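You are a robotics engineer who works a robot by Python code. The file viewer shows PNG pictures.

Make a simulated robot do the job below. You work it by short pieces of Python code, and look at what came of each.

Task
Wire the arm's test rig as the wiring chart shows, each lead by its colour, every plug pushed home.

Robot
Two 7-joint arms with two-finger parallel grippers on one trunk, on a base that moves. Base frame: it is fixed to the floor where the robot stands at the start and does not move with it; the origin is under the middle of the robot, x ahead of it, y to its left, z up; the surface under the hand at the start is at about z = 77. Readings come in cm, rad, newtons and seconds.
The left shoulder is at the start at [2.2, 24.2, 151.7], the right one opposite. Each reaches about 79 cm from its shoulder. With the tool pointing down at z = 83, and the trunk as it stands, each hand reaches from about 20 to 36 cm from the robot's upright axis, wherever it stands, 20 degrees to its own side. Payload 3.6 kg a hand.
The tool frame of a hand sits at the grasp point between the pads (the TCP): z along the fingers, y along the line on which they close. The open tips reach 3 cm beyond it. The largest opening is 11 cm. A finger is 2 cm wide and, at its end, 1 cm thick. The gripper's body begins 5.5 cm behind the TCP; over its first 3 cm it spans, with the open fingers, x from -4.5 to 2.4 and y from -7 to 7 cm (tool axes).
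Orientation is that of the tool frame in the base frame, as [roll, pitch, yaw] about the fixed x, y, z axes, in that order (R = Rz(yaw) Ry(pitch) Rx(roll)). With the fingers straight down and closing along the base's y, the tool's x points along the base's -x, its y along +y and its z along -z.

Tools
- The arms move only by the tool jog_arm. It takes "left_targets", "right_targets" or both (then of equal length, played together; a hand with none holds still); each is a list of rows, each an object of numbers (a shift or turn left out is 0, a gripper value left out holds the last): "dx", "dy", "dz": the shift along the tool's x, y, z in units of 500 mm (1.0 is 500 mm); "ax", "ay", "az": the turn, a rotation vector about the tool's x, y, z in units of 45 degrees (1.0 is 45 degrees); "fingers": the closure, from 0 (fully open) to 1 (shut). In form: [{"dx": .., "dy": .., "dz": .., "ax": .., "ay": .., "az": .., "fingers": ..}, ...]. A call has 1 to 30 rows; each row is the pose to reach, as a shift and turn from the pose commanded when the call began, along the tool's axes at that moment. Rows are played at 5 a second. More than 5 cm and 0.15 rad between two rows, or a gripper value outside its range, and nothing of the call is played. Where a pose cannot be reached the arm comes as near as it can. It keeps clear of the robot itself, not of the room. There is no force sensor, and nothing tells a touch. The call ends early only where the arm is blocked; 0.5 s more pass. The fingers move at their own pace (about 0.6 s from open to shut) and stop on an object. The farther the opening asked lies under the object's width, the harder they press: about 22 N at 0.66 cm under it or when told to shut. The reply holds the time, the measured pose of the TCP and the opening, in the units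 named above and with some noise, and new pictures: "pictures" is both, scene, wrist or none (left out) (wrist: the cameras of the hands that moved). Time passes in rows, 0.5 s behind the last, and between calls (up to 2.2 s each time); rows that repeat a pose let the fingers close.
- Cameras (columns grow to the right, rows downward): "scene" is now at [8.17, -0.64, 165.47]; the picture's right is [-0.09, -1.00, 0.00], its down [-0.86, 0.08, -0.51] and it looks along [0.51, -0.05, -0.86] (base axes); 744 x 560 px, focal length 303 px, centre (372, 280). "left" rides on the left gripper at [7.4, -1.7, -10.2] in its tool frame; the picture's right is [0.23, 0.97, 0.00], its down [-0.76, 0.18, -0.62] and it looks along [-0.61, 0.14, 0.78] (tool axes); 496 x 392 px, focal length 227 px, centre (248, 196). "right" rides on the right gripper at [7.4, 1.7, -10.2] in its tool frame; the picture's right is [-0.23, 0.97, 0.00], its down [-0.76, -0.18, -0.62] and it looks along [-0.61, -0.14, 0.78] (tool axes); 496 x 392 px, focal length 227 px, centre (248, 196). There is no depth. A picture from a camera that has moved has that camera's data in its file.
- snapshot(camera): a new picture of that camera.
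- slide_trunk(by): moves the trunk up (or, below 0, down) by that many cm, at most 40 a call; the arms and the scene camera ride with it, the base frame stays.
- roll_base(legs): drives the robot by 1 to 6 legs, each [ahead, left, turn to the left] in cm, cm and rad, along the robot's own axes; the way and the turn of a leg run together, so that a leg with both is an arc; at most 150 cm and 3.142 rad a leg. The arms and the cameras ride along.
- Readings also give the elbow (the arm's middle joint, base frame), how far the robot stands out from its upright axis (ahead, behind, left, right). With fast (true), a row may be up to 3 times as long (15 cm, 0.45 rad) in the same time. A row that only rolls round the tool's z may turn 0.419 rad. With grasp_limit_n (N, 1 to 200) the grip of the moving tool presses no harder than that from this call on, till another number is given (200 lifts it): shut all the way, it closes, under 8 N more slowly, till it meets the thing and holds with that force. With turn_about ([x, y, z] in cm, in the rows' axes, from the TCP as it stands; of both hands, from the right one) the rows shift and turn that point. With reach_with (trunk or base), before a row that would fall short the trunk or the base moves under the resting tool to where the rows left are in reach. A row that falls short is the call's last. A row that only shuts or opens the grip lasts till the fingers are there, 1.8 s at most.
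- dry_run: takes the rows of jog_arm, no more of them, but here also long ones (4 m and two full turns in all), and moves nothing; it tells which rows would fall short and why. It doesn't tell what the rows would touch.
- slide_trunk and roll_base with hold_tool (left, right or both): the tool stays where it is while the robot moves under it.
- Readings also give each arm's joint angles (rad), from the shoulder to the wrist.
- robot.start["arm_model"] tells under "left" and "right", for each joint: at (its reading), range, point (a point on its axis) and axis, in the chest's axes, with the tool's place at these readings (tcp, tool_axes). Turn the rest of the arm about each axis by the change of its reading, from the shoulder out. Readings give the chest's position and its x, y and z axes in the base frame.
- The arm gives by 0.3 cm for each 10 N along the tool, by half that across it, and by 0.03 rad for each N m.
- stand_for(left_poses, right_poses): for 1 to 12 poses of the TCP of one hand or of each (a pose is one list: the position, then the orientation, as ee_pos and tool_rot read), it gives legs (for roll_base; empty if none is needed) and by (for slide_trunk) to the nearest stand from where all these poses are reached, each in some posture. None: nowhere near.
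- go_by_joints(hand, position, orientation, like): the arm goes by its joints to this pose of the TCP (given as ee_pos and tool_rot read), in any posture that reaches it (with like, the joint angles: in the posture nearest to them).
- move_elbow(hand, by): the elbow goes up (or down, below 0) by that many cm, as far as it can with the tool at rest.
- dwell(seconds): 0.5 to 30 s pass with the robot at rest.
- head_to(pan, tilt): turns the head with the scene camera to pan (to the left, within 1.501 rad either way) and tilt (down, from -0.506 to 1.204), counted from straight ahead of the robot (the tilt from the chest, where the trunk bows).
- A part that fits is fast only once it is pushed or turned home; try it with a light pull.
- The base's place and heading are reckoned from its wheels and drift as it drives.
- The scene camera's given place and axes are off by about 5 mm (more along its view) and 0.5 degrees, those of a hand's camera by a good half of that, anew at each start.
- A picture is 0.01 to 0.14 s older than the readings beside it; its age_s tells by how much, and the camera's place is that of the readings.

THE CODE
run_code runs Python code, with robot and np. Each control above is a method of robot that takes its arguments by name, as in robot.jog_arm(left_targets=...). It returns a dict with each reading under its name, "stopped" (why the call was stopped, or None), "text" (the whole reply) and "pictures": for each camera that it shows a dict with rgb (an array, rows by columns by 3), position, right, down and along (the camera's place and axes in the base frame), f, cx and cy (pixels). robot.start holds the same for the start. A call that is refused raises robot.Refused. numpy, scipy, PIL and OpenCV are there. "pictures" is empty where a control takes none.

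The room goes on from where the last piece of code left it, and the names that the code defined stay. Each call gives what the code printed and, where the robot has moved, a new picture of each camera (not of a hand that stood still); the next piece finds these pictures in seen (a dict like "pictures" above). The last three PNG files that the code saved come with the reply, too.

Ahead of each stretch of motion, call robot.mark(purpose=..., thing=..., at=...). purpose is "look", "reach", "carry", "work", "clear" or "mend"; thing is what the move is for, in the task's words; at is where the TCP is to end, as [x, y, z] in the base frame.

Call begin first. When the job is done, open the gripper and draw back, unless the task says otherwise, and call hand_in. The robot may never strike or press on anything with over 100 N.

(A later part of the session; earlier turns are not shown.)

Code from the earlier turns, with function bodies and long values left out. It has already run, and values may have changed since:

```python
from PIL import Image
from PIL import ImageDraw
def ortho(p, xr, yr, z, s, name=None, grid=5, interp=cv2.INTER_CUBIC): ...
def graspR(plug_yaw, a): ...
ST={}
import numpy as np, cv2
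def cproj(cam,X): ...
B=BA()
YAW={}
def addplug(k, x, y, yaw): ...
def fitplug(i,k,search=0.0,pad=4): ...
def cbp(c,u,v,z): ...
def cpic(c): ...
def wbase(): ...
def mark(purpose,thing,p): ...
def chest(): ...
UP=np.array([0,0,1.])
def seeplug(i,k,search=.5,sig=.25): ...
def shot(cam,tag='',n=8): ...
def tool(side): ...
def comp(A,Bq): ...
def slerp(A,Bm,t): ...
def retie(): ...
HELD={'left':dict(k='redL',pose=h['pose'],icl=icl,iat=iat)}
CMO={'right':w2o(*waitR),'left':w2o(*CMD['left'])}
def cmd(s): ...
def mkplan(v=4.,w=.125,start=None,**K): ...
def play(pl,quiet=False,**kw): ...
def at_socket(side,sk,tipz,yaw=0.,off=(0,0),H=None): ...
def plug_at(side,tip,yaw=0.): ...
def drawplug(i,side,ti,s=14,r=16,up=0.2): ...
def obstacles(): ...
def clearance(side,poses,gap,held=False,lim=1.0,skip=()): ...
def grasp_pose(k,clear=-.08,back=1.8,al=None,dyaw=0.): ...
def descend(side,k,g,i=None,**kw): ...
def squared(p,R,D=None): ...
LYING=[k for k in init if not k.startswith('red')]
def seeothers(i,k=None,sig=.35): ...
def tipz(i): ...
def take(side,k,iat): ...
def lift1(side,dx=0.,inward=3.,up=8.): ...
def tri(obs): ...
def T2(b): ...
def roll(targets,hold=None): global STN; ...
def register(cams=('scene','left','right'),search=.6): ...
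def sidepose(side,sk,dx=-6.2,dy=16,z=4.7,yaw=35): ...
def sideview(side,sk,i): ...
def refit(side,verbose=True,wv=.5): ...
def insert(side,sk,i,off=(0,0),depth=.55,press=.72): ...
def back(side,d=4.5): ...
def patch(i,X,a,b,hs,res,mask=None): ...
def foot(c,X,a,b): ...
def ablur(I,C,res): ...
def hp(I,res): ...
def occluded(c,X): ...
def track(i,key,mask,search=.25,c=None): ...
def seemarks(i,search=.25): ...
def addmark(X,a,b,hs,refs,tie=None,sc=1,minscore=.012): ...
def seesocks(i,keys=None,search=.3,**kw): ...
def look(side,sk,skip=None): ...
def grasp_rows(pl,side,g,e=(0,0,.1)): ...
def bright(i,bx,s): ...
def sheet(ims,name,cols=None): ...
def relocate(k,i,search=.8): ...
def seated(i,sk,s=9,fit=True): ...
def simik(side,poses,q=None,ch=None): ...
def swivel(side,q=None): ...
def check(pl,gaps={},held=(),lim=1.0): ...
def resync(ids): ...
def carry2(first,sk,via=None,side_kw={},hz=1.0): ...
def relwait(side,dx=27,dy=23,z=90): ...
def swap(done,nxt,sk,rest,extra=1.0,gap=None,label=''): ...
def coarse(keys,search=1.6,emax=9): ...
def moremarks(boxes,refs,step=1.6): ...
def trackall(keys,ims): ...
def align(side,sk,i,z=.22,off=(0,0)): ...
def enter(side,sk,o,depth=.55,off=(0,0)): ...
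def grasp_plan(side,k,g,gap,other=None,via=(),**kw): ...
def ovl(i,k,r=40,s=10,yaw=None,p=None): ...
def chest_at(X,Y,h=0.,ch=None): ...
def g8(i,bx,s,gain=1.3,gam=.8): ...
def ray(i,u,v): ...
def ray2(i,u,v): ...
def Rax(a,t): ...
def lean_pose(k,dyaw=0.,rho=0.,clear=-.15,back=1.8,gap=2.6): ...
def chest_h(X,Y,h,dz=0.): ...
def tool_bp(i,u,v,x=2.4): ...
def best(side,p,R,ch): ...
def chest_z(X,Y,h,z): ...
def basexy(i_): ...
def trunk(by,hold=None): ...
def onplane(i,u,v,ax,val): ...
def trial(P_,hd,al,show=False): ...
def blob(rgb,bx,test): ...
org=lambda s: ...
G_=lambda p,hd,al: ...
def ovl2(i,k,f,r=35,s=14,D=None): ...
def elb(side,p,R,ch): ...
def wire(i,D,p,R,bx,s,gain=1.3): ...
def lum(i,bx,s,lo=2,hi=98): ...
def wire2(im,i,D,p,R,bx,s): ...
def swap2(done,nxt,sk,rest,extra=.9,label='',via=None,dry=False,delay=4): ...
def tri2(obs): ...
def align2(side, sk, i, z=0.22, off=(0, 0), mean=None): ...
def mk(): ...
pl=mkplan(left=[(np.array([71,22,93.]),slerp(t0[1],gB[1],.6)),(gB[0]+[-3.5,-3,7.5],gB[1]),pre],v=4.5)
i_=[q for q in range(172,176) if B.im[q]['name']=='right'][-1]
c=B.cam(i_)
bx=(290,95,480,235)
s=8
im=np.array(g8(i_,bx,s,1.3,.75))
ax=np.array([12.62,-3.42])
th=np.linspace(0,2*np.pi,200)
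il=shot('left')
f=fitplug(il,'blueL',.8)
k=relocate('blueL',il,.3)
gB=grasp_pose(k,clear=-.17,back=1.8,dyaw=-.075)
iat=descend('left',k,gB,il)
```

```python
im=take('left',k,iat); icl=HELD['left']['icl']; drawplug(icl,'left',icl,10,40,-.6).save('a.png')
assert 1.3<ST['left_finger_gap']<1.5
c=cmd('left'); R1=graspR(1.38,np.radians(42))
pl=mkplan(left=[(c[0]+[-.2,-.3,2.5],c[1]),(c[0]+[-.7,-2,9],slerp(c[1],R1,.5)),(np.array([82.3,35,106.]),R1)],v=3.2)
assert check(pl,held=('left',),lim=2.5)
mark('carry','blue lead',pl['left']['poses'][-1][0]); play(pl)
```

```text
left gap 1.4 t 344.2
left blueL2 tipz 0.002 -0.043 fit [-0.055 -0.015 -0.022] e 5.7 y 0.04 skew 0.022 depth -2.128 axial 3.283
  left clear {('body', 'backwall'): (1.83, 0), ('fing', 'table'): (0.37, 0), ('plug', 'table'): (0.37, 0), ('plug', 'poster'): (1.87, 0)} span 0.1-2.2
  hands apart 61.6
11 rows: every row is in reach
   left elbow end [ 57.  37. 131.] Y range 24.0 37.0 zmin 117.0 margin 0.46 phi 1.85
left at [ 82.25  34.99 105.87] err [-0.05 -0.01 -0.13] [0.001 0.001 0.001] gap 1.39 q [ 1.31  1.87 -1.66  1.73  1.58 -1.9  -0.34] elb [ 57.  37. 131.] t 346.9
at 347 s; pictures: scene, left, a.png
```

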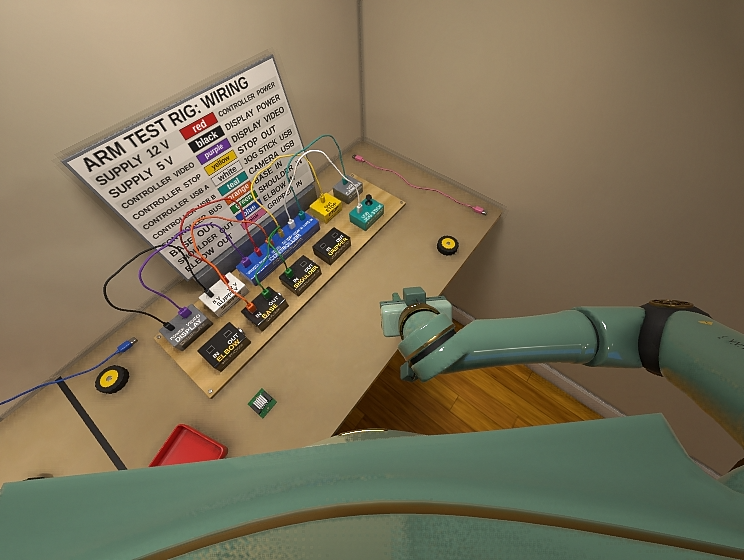

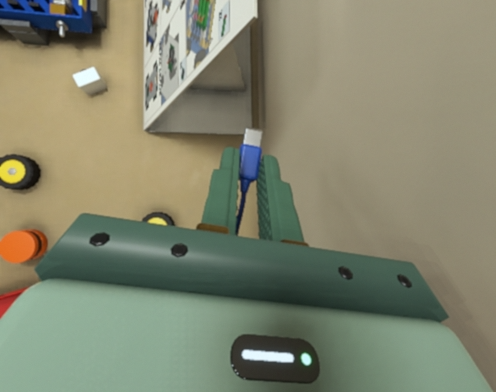

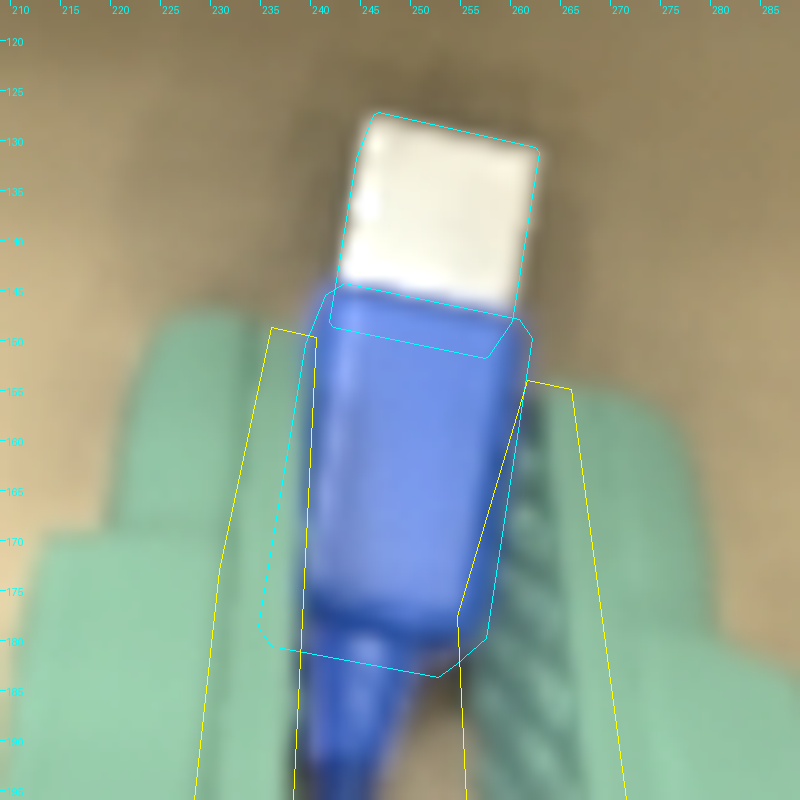

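```python
mark('carry','blue lead',cmd('left')[0]+22*UP)
r=trunk(22)
for s in CMO: CMO[s]=(CMO[s][0]+(tool(s)[0][2]-cmd(s)[0][2])*UP,CMO[s][1])
b=wbase()
def trial(P_,hd,al):
    W=[(np.array(P_,float),graspR(hd,np.radians(al)))]
    pl=mkplan(left=W,v=2.5); S_=simik('left',pl['left']['poses']); q=S_[-1][0]; m1=min(v[3] for v in S_); m2=9
    for t in np.linspace(0,1,12):
        v=simik('left',[W[-1]],q,chest_at(*(b*(1-t)+np.array([12.5,-3,0])*t)))[-1]; q=v[0]; m2=min(m2,v[3])
    print(P_,hd,al,round(m1,2),round(m2,2),q.round(2)); return pl
pl=trial((70.5,28.5,129),1.1,25); print(check(pl,held=('left',)))
```

```text
right [ 36.91 -35.59 114.03] err [-0.06  0.18 -0.04] [0.003 0.002 0.   ] [-0.02  0.25 -0.73  2.08  0.1  -1.58  1.24]
left [ 82.26  35.07 128.01] err [-0.04  0.07 -0.09] [0.002 0.001 0.001] [ 0.41  1.85 -1.03  1.68  1.65 -1.66 -0.34]
dz 22.1 [ 18.8  -2.3 151.7] 350.2
(70.5, 28.5, 129) 1.1 25 0.25 0.25 [ 1.05  0.42 -0.74  1.21  1.31 -2.36 -0.82]
  left clear {} span 1.2-2.2
  hands apart 53.2
8 rows: every row is in reach
   left elbow end [ 52.  37. 165.] Y range 35.0 37.0 zmin 159.0 margin 0.25 phi 2.29
True
at 351 s; pictures: scene, right, left
```

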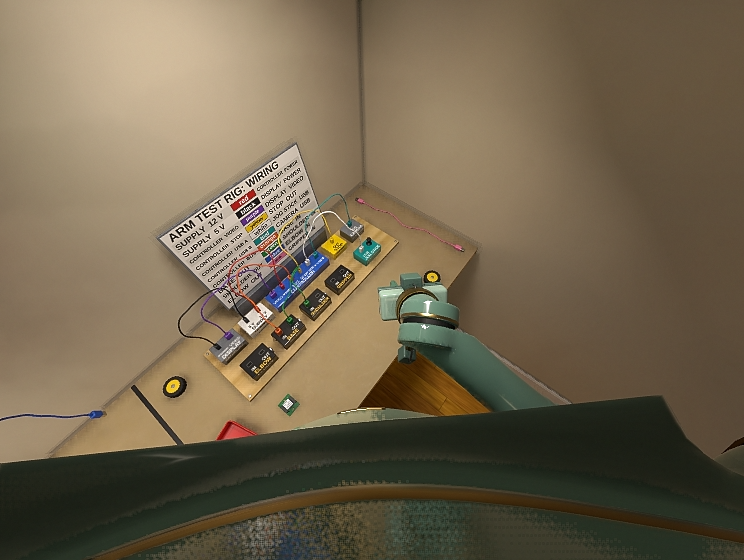

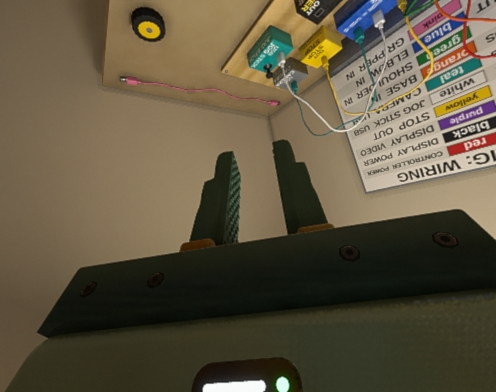

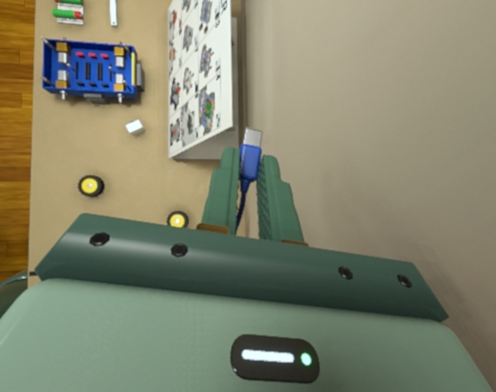

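```python
mark('carry','blue lead',[70.5,28.5,129]); play(pl)
r=roll([(12.5,-3.5,0)],hold='left')
j,out=coarse(['pinkR','pinkL'],search=1.6)
for f in out:
    if f['e']<8: B.obs[(j,f['k'])]=(*f['uv'],.4)
B.solve(it=4,cov=False,verbose=False)
ids=register(('left','right','scene'),.5); resync(ids[:2])
wR=relwait('right',31,33,114)
pl=mkplan(left=[(np.array([54,10,128.]),graspR(1.3,np.radians(21))),(np.array([44.5,-9.5,123.]),graspR(1.48,np.radians(17)))],right=[wR],gr=3.0,v=2.4,dl=3)
print(check(pl,held=('left',),lim=2.5))
```

```text
left at [ 70.57  28.43 129.07] err [ 0.07 -0.07  0.07] [ 0.002 -0.    -0.001] gap 1.39 q [ 0.58  2.18 -1.24  2.25  1.58 -1.28 -0.48] elb [ 52.  37. 165.] t 353.5
legs [[-5.49, -3.58, 0.81]] base [12.059 -2.955 -0.033] t 360.6
pinkR [-0.45 -0.13] -0.01 4.3 [216 129 149]
pinkL [-0.51 -0.48] 0.02 3.3 [205 112 135]
st [-0.654 -0.225  0.168] [0.079 0.105 0.001] base [11.972 -3.023 -0.026] [(231, 0, np.float64(0.0)), (232, 16, np.float64(0.09)), (233, 3, np.float64(0.08))]
  left clear {} span 1.2-1.9
  right clear {} span 0.8-2.0
  hands apart 7.2
25 rows: every row is in reach
   left elbow end [ 44.  14. 141.] Y range 14.0 33.0 zmin 138.0 margin 0.08 phi 1.28
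   right elbow end [ 22. -51. 133.] Y range -51.0 -34.0 zmin 121.0 margin 0.32 phi 1.16
True
at 361 s; pictures: scene, right, left
```

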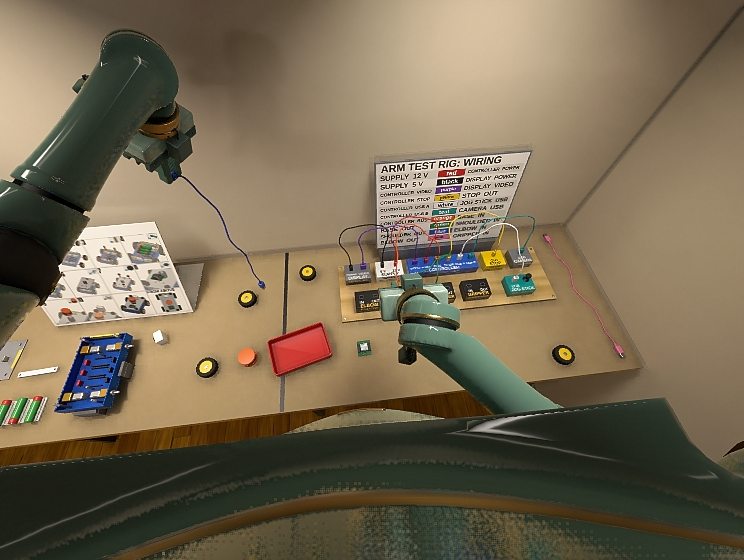

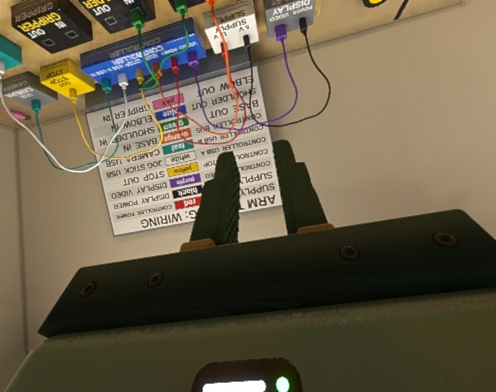

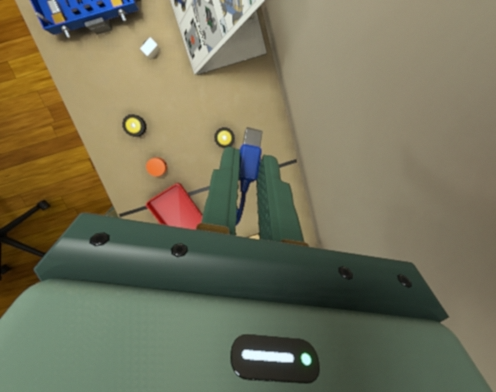

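```python
print([onplane(ids[2],263,289,0,X).round(1) for X in(67,68.5)])
mark('carry','blue lead',[44.5,-9.5,123]); play(pl)
j=shot('scene',n=1)
```

```text
[array([67. , 22. , 89.6]), array([68.5, 22.9, 87.1])]
left at [ 44.75  -9.36 122.77] err [ 0.25  0.14 -0.23] [ 0.006  0.005 -0.002] gap 1.39 q [ 1.31 -0.1  -1.66  1.52  2.14 -2.26  0.83] elb [ 45.  14. 144.] t 366.6
right at [ 42.85 -35.8  114.07] err [-0.12  0.22  0.07] [ 0.     0.    -0.001] gap 3.0 q [ 0.34  0.9  -0.77  2.09  1.52 -2.28  0.08] elb [ 22. -51. 133.] t 366.6
at 367 s; pictures: scene, right, left
```

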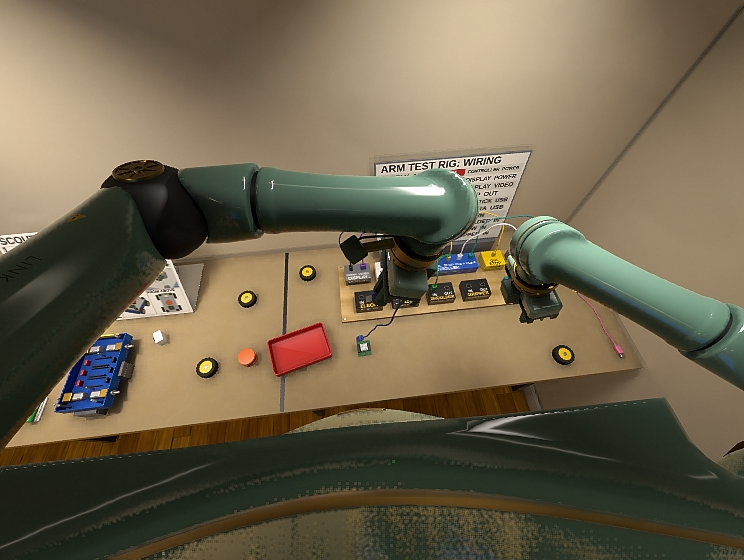

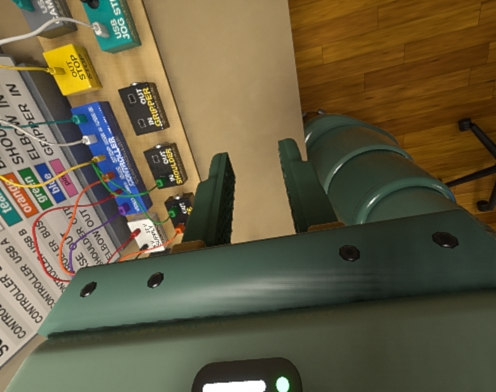

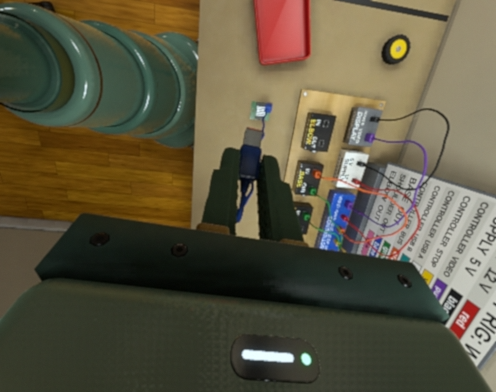

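```python
ims=[]
for n in range(6):
    for _ in range(4): r=robot.snapshot(camera='scene')
    rgb=r['pictures']['scene']['rgb']; ims.append(Image.fromarray(cv2.resize(rgb[290:400,330:470],None,fx=4,fy=4,interpolation=cv2.INTER_CUBIC)))
sheet(ims,'a.png',3)
```

```text
at 372 s; pictures: a.png
```

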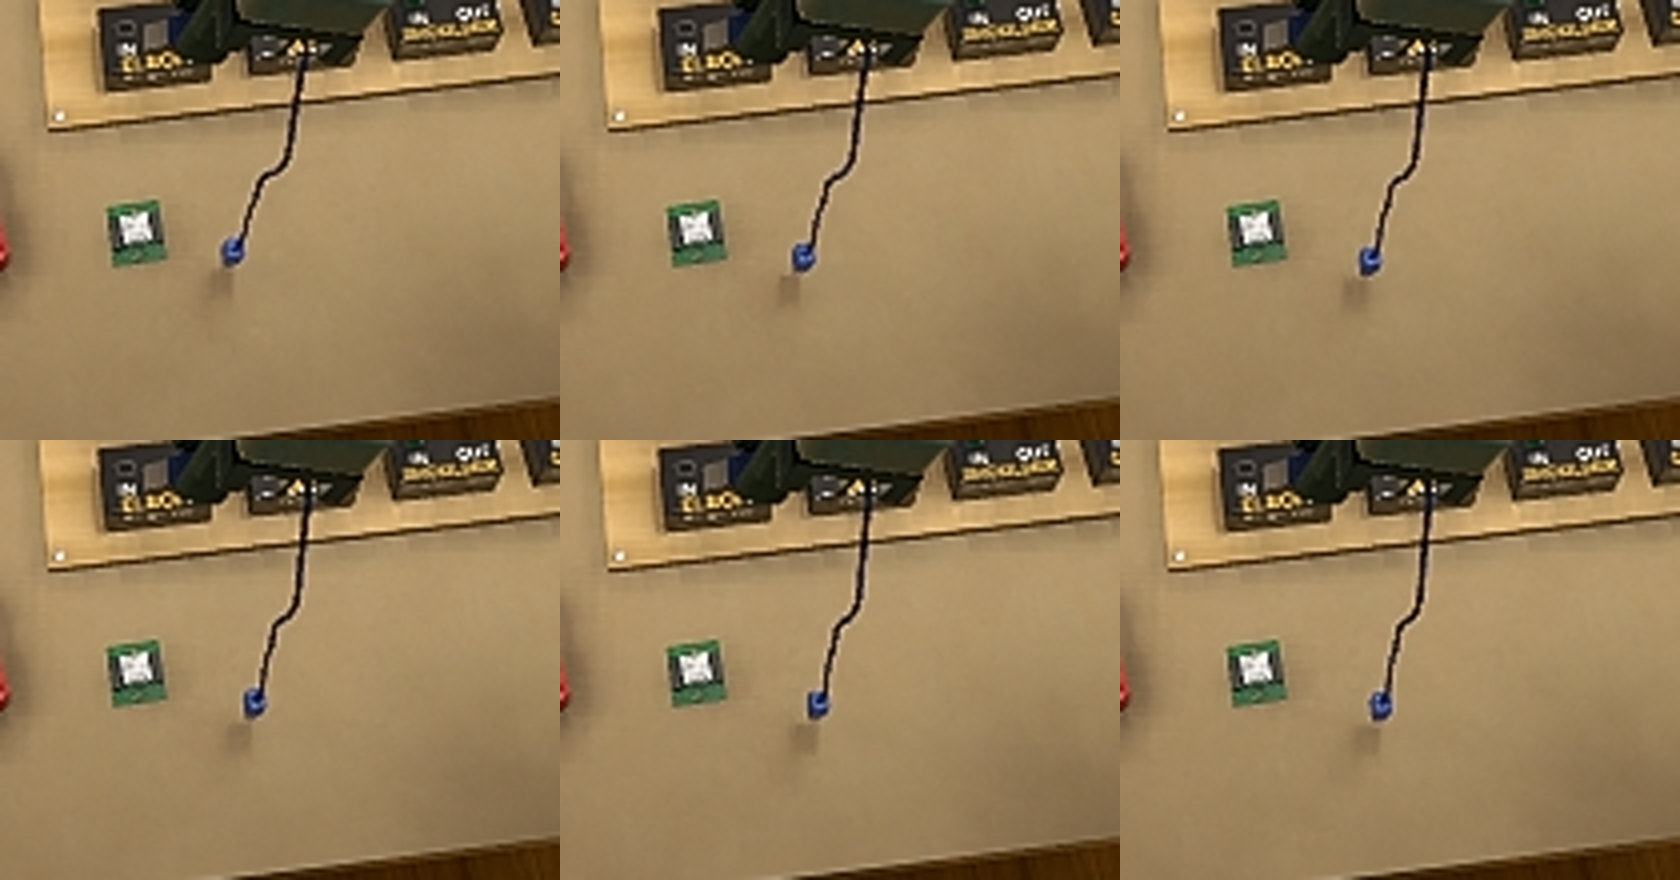

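```python
blu=lambda s:(s[...,2]>1.25*s[...,0])&(s[...,2]>90)
ims=[]
for n in range(8):
    for _ in range(3): r=robot.snapshot(camera='scene')
    rgb=r['pictures']['scene']['rgb']; uv=blob(rgb,(370,330,460,400),blu); print(r['text'][:40].replace('\n',' '),uv,cbp(B.cam(j),*uv,82).round(1))
    if n%2==0: ims.append(Image.fromarray(cv2.resize(rgb[300:390,370:440],None,fx=7,fy=7,interpolation=cv2.INTER_CUBIC)))
sheet(ims,'a.png',4)
```

```text
taken [395.591 356.318] [ 45.2 -13.7  82. ]
taken [395.591 356.318] [ 45.2 -13.7  82. ]
taken [395.591 356.318] [ 45.2 -13.7  82. ]
taken [395.591 356.318] [ 45.2 -13.7  82. ]
taken [395.591 356.318] [ 45.2 -13.7  82. ]
taken [395.591 356.318] [ 45.2 -13.7  82. ]
taken [395.591 356.318] [ 45.2 -13.7  82. ]
taken [395.591 356.318] [ 45.2 -13.7  82. ]
at 372 s; pictures: a.png
```

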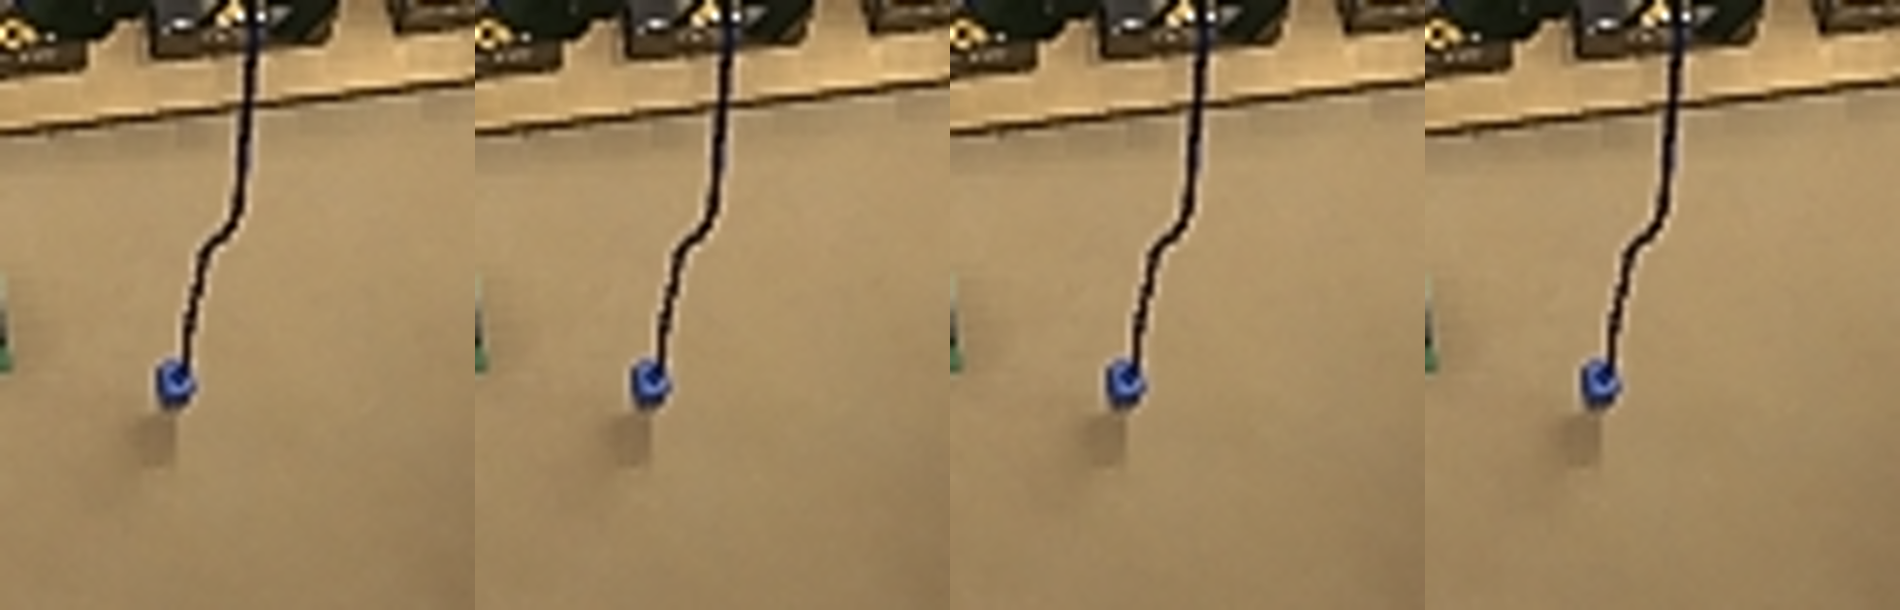

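```python
W=[G_((43.8,-9.8,119.5),1.5,17),G_((43.7,-4.,116.5),1.53,21),G_((43.5,3.5,111.5),1.55,24),G_((43.2,11,104),1.55,26),G_((42.8,21,92),1.52,27)]
pl=mkplan(left=W,v=2.3); assert check(pl,held=('left',),lim=2.5)
mark('carry','blue lead',W[-1][0]); play(pl)
j=shot('scene'); ortho(cpic(B.cam(j)),(33,60),(-32,12),77.7,36,'a.png')
```

```text
left clear {} span 0.1-2.1
  hands apart 6.0
22 rows: every row is in reach
   left elbow end [ 34.  31. 129.] Y range 14.0 31.0 zmin 129.0 margin 0.28 phi 1.59
left at [42.93 21.15 91.98] err [ 0.13  0.15 -0.02] [ 0.002 -0.001  0.001] gap 1.39 q [ 0.74  0.45 -1.84  1.29  1.12 -1.55  0.18] elb [ 34.  31. 130.] t 377.0
at 377 s; pictures: scene, left, a.png
```

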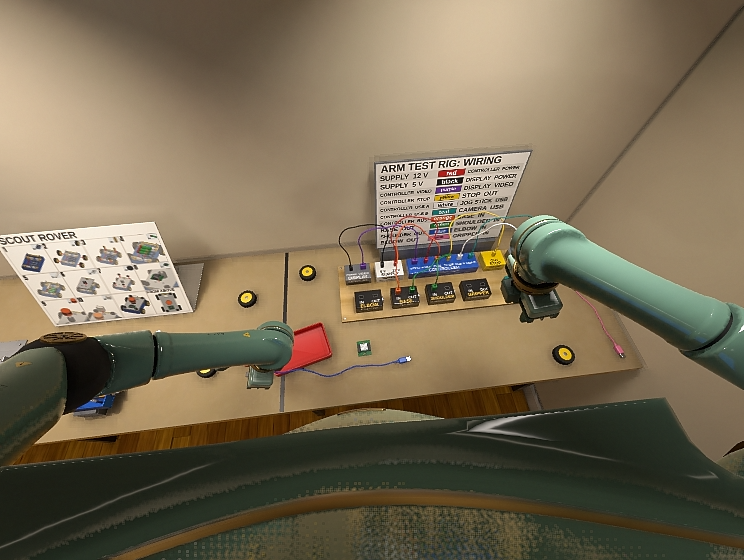

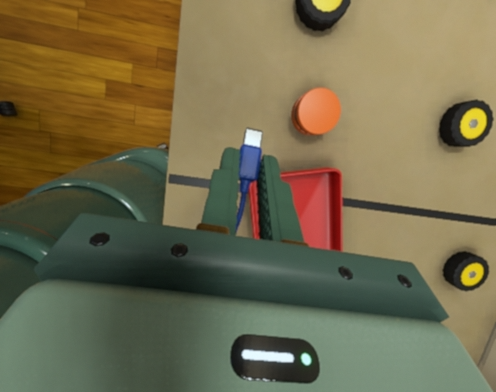

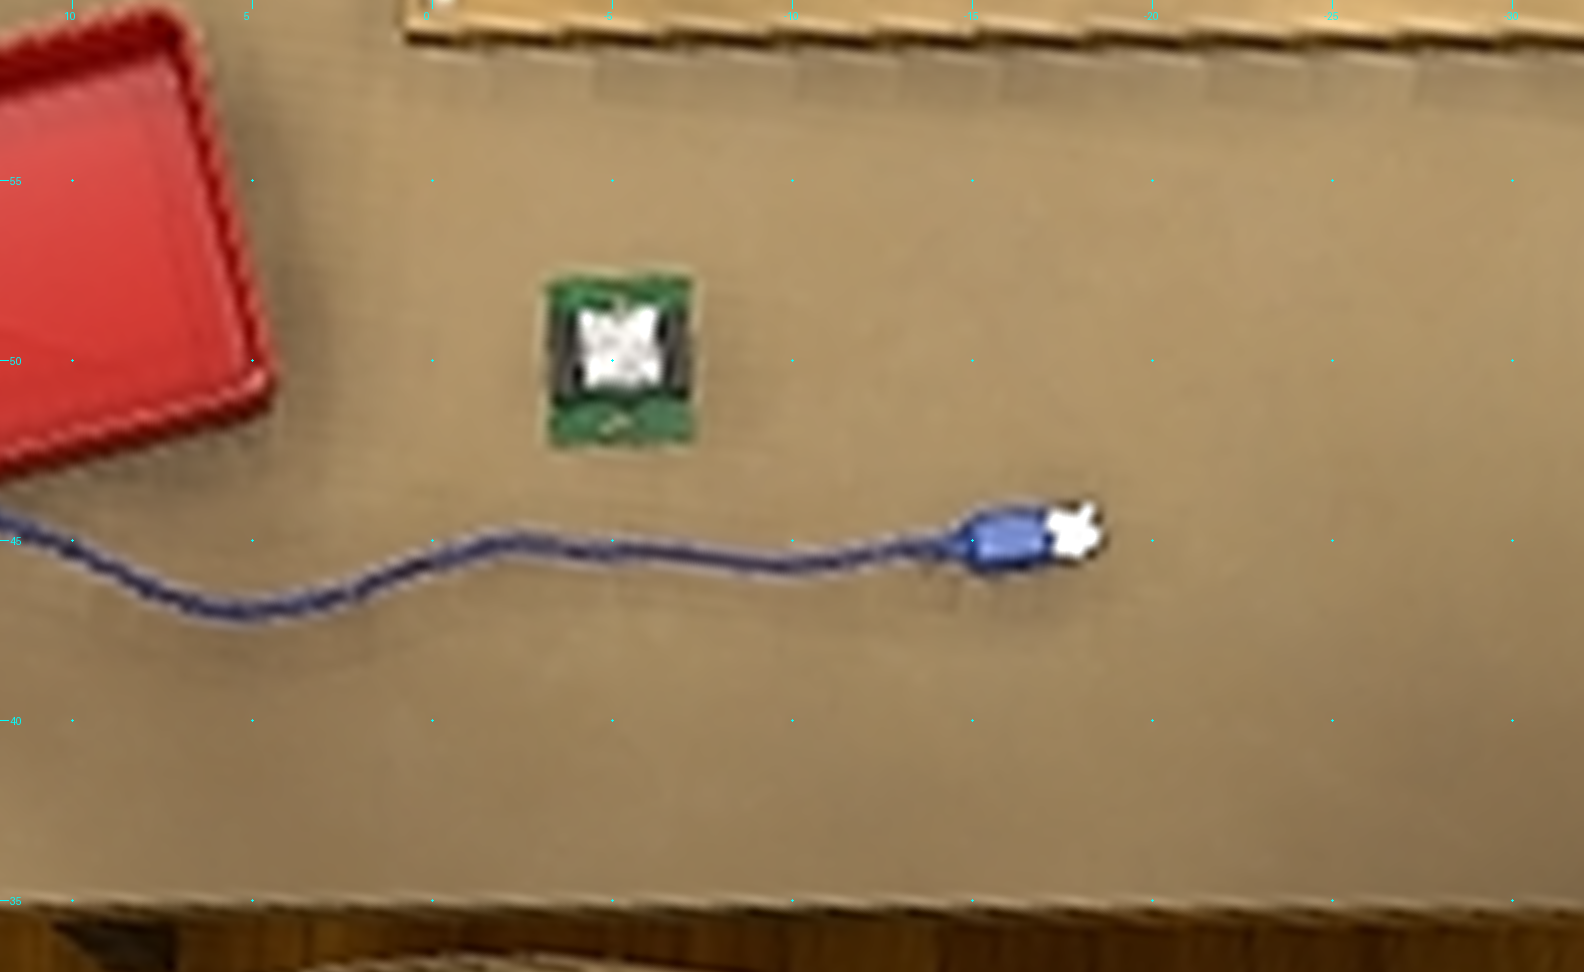

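```python
addplug('blueR2',45.15,-17.1,-1.45); retie(); k='blueR2'
if k not in LYING: LYING.append(k)
f=seeplug(j,k,.5,sig=.5); YAW[k]=-1.46; B.solve(it=3,cov=False,verbose=False); print(B[k])
mark('reach','blue lead, second plug',grasp_pose(k)[0])
r=trunk(-22,hold='left')
ids=register(('left','right','scene'),.4); f=seeplug(ids[2],k,.4,sig=.3); B.solve(it=3,cov=False,verbose=False); resync(ids[:2])
gR=grasp_pose(k,clear=-.17,back=1.75); pre=(gR[0]+2*UP,gR[1]); c=cmd('right')
pl=mkplan(right=[(gR[0]+[0,-4,7.5],slerp(c[1],gR[1],.85)),pre],v=3.5)
print(check(pl,held=('left',),lim=2.))
```

```text
235 blueR2 fit-pred [-0.08 -0.03] yaw -1.487 e 6.2
[ 44.932 -15.993  77.663]
right [ 42.84 -35.86  92.18] err [-0.13  0.16  0.09] [-0.002 -0.    -0.001] [ 0.62  1.06 -1.11  2.17  1.5  -2.07  0.14]
left [42.87 21.2  92.09] err [0.07 0.2  0.09] [ 0.002 -0.002  0.001] [ 1.18  0.77 -1.83  2.15  1.71 -2.22  0.71]
dz -21.91 [ 14.6  -3.3 129.8] 380.9
st [-0.635 -0.15   0.168] [0.058 0.077 0.001] base [11.99  -2.954 -0.026] [(236, 0, np.float64(0.0)), (237, 13, np.float64(0.03)), (238, 5, np.float64(0.08))]
238 blueR2 fit-pred [-0.02  0.13] yaw -1.491 e 6.7
  right clear {('fing', 'table'): (1.82, 9)} span 0.1-2.0
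  hands apart 7.7
10 rows: every row is in reach
   right elbow end [ 35. -26. 105.] Y range -53.0 -26.0 zmin 105.0 margin 0.06 phi 1.06
True
at 381 s; pictures: scene, right
```

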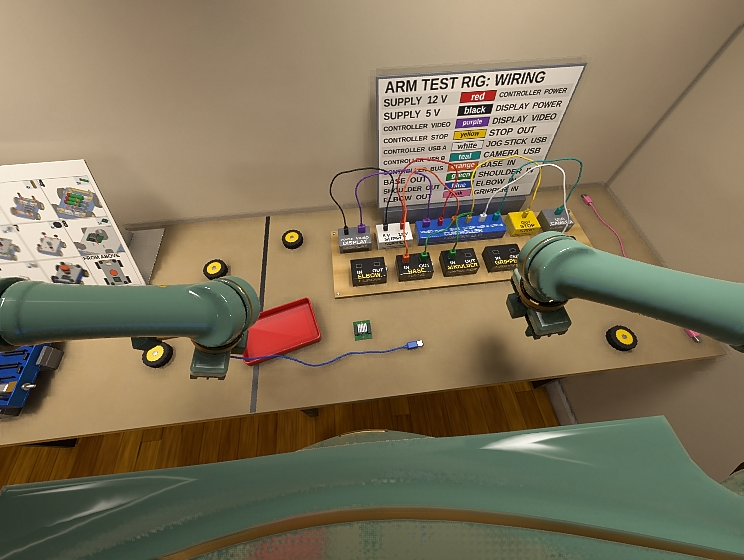

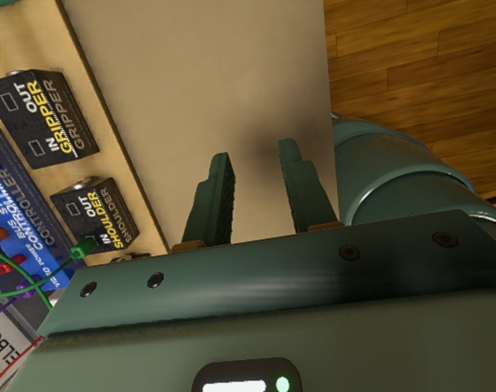

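```python
mark('reach','blue lead, second plug',gR[0]); play(pl)
ir=shot('right'); f=fitplug(ir,k,.8); print(f['x'],B[k],YAW[k],f['e']); ovl(ir,k,45,10,yaw=f['x'][2],p=np.r_[f['x'][:2],B[k][2]]).save('a.png')
```

```text
right at [ 44.89 -13.77  81.86] err [0.19 0.05 0.18] [ 0.006 -0.002 -0.003] gap 3.0 q [ 0.97  0.   -1.93  1.29  1.77 -2.42  0.79] elb [ 40. -26. 110.] t 383.2
[ 45.007 -15.753  -1.484] [ 44.928 -15.826  77.662] -1.46 7.598358278486492
at 383 s; pictures: scene, right, a.png
```

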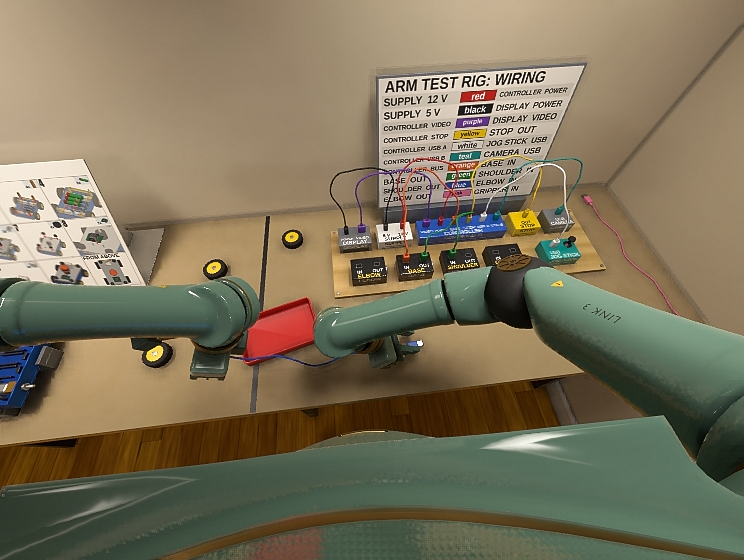

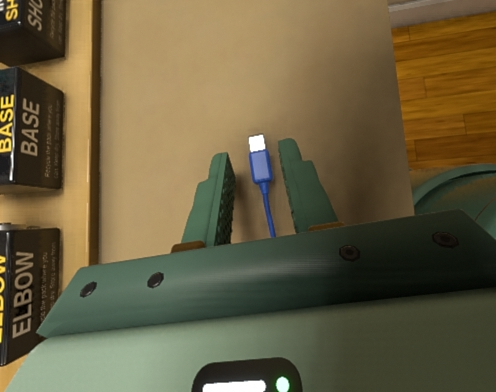

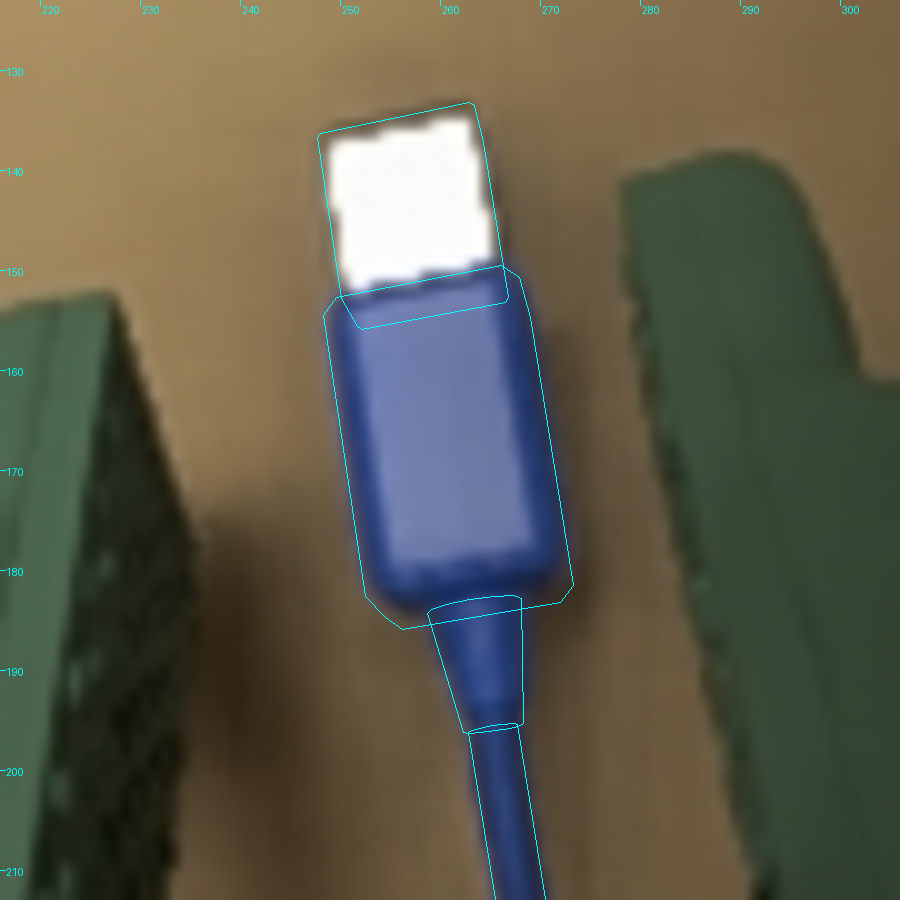

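```python
f=seeplug(ir,k,.3,sig=.2); YAW[k]=f['x'][2]; seesocks(ir); B.solve(it=3,cov=False,verbose=False)
gR=grasp_pose(k,clear=-.17,back=1.75); iat=descend('right',k,gR,ir)
if tipz(iat)<.09: im=take('right',k,iat); icl=HELD['right']['icl']; drawplug(icl,'right',icl,10,40,-.6).save('a.png')
print(best('left',*at_socket('left','E_IN',-1.9),chest()),best('right',*at_socket('right','H_OUT',-1.9),chest()))
```

```text
239 blueR2 fit-pred [0.08 0.07] yaw -1.484 e 7.6
240 blueR2 fit-pred [-0.01  0.01] yaw -1.486 e 9.2
tip over table 0.015 true-cmd [-0.07  0.14  0.36] plug in tool [ 0.82 -0.17  3.89]
right gap 1.41 t 384.5
right blueR2 tipz 0.015 -0.003 fit [-0.077 -0.023  0.001] e 8.9 y 0.023 skew -0.001 depth -2.173 axial 3.346
0.1-2.1(0.47@1.2) 0.1-2.2(0.93@0.8)
at 385 s; pictures: scene, right, a.png
```

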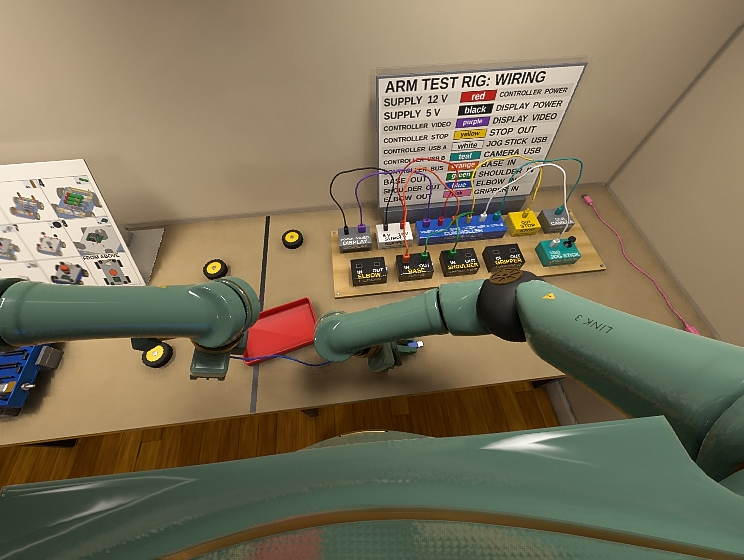

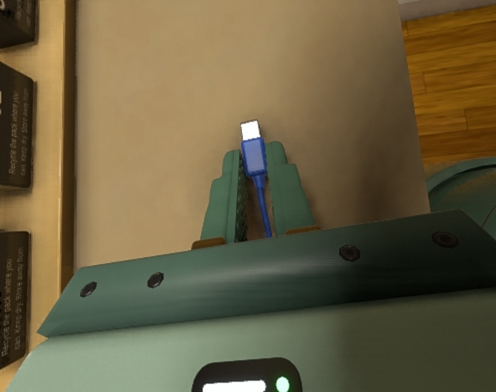

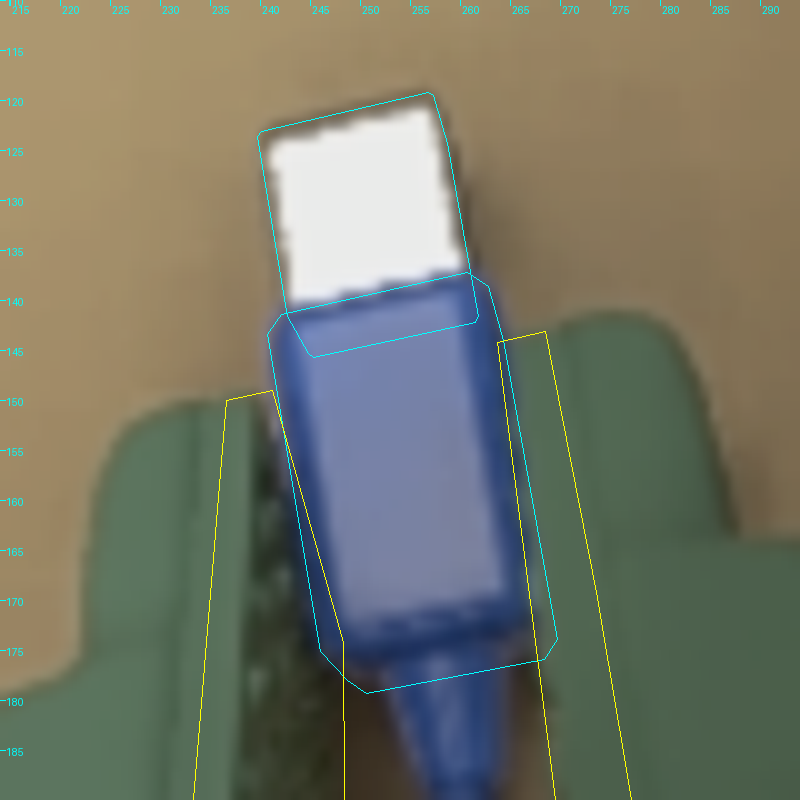

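```python
def carve(ids_,test,xr,yr,zr,st=.35,need=3):
    G=np.stack(np.meshgrid(np.arange(*xr,st),np.arange(*yr,st),np.arange(*zr,st),indexing='ij'),-1).reshape(-1,3); n=np.zeros(len(G))
    for i_ in ids_:
        c=B.cam(i_); m=cv2.dilate(test(c['rgb'].astype(float)).astype(np.uint8),np.ones((2,2),np.uint8)); U=cproj(c,G).astype(int)
        ok=(U[:,0]>=0)&(U[:,0]<m.shape[1])&(U[:,1]>=0)&(U[:,1]<m.shape[0])&((G-c['p'])@c['R'][:,2]>1); n[ok]+=m[U[ok,1],U[ok,0]]
    return G[n>=need]
grn=lambda s:(s[...,1]>1.3*s[...,0])&(s[...,1]>1.25*s[...,2])&(s[...,1]>45)
print([(q,B.im[q]['name']) for q in range(222,240)])
P_=carve([222,232,238,226,237,223,233],grn,(60,77),(-43,-17),(84.5,102),need=5); print(len(P_))
def plot3(P_,name,col=(0,200,0)):
    s=22; ims=[]
    for ax,r0 in((0,78),(2,104)):
        I=Image.new('RGB',(45*s,24*s),(255,255,255)); d=ImageDraw.Draw(I)
        for y in range(-45,1,5): d.line([(-y*s,0),(-y*s,24*s)],fill=(220,220,220)); d.text((-y*s+2,2),str(y),fill=0)
        for z in range(55,105,5): d.line([(0,(r0-z)*s),(45*s,(r0-z)*s)],fill=(220,220,220)); d.text((2,(r0-z)*s),str(z),fill=0)
        for p in P_: d.ellipse([-p[1]*s-2,(r0-p[ax])*s-2,-p[1]*s+2,(r0-p[ax])*s+2],fill=col)
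        for sk in('E_IN','E_OUT','B_IN','B_OUT','H_IN','H_OUT','G_IN'): p=B[sk]; d.rectangle([-p[1]*s-8,(r0-p[ax])*s-8,-p[1]*s+8,(r0-p[ax])*s+8],outline=(255,0,0))
        ims.append(I)
    sheet(ims,name,2)
plot3(P_,'a.png')
```

```text
[(222, 'right'), (223, 'scene'), (224, 'left'), (225, 'right'), (226, 'scene'), (227, 'left'), (228, 'left'), (229, 'left'), (230, 'scene'), (231, 'left'), (232, 'right'), (233, 'scene'), (234, 'scene'), (235, 'scene'), (236, 'left'), (237, 'right'), (238, 'scene'), (239, 'right')]
521
at 385 s; pictures: a.png
```

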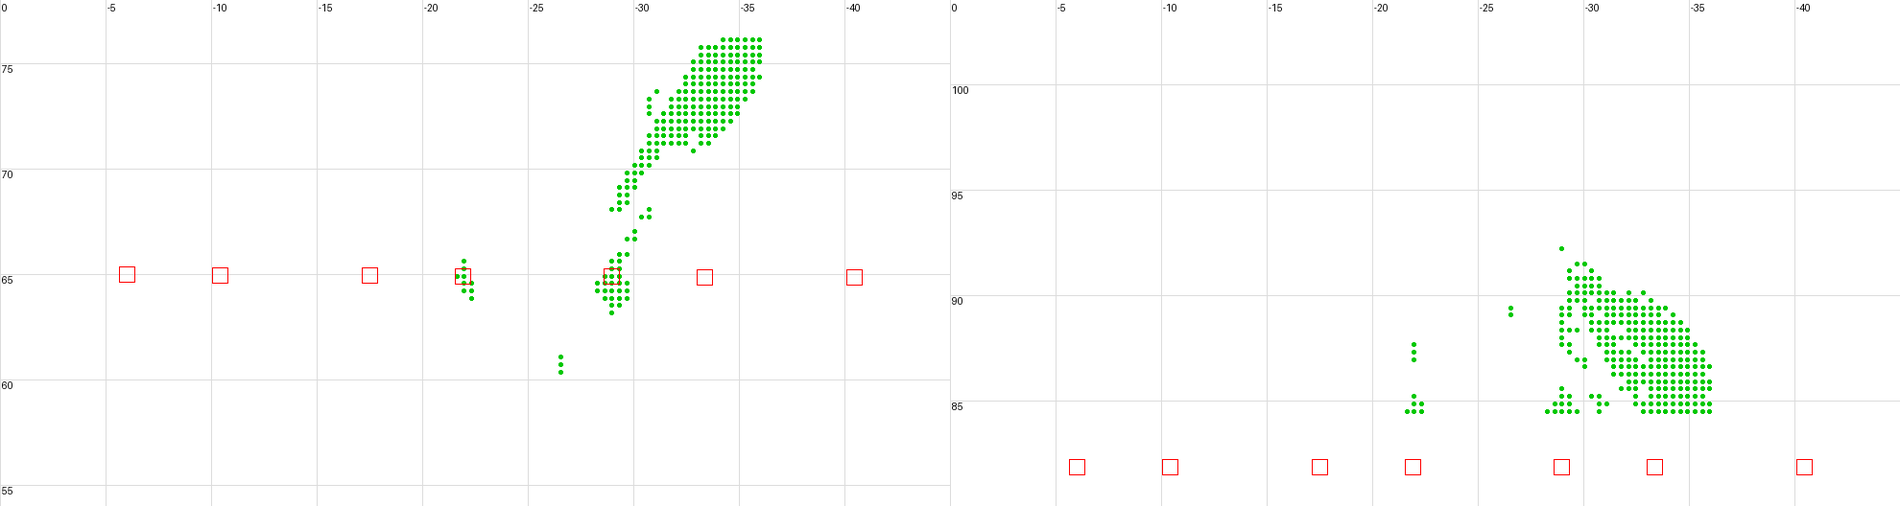

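```python
cR=cmd('right'); cL=cmd('left'); hov=at_socket('right','H_OUT',.95,off=(.11,0))
tl=plug_at('left',(53,7,90),-np.radians(25)); tr=plug_at('right',(55,-17,90),np.radians(5)); w=plug_at('left',B['H_OUT']+[-7.5,19,6],-np.radians(33))
p1=mkplan(right=[(cR[0]+[0,.2,3],cR[1]),(cR[0]+[2.5,0,9],slerp(cR[1],tr[1],.35)),tr],left=[tl],dl=3)
print(check(p1,held=('left','right')),len(p1['left']['poses']))
p2=mkplan(start={'left':tl,'right':tr},right=[(hov[0]+[-5,1,3.5],slerp(tr[1],hov[1],.9)),(hov[0]+[-.3,0,1.3],hov[1]),hov],left=[w],v=3.5)
def join(a,b): return {s:dict(c=a[s]['c'],poses=a[s]['poses']+b[s]['poses'],gaps=a[s]['gaps']+b[s]['gaps']) for s in a}
pl=join(p1,p2); print(len(pl['left']['poses']))
print([round(float(np.linalg.norm(comp(a,HELD['left']['pose'])[0]-comp(c,HELD['right']['pose'])[0])),1) for a,c in zip(pl['left']['poses'],pl['right']['poses'])])
print(check(pl,held=('left','right'),lim=1.5) if len(pl['left']['poses'])<=30 else 'long')
```

```text
left clear {} span 0.1-2.0
  right clear {('fing', 'table'): (0.6, 0), ('plug', 'table'): (0.58, 0)} span 0.1-2.0
  hands apart 6.6
20 rows: every row is in reach
   left elbow end [ 32.  41. 111.] Y range 40.0 43.0 zmin 111.0 margin 0.25 phi 1.25
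   right elbow end [ 33. -46. 111.] Y range -46.0 -25.0 zmin 109.0 margin 0.34 phi 1.28
True 20
29
[42.2, 41.5, 41.2, 40.7, 39.6, 38.2, 36.8, 35.5, 34.2, 33.1, 31.9, 30.8, 29.7, 28.6, 27.6, 26.6, 25.7, 24.8, 24.3, 24.1, 24.1, 24.1, 24.1, 24.1, 24.2, 24.0, 22.5, 21.5, 21.1]
  left clear {} span 0.1-2.2
  right clear {('fing', 'table'): (0.6, 0), ('plug', 'table'): (0.58, 0), ('plug', 'boxH'): (0.93, 28)} span 0.1-2.2
  hands apart 6.6
29 rows: every row is in reach
   left elbow end [ 39.  22. 107.] Y range 22.0 43.0 zmin 107.0 margin 0.25 phi 1.0
   right elbow end [ 31. -51. 115.] Y range -53.0 -25.0 zmin 109.0 margin 0.34 phi 1.64
True
at 385 s; pictures: scene
```

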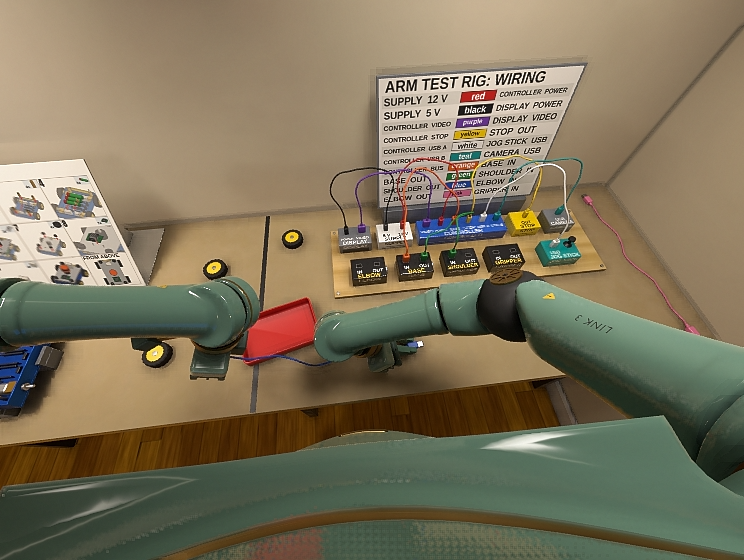

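```python
mark('carry','blue lead to SHOULDER OUT',hov[0]); play(pl)
i,o,R=look('right','H_OUT',skip=())
j=sideview('right','H_OUT',i)
```

```text
left at [ 55.67 -13.22  92.36] err [ 0.12  0.04 -0.05] [0.003 0.003 0.004] gap 1.39 q [ 0.81  0.16 -1.43  1.65  0.5  -1.34  1.38] elb [ 39.  22. 107.] t 390.8
right at [ 62.74 -33.27  87.49] err [-0.05  0.12  0.07] [ 0.006 -0.001  0.005] gap 1.41 q [ 0.88  0.91 -1.51  1.68  0.34 -0.87  1.66] elb [ 31. -51. 115.] t 390.8
242 tip-socket [0.051 0.21  0.97 ] axis [0.    0.006] yaw 0.005 n 2 16 res [0.05 0.18] cmd-true [ 0.06  -0.16  -0.011]
side n 17 px per cm in X [5.7 3.2] now [0.051 0.21  0.97 ]
at 391 s; pictures: scene, right, left, a.png
```

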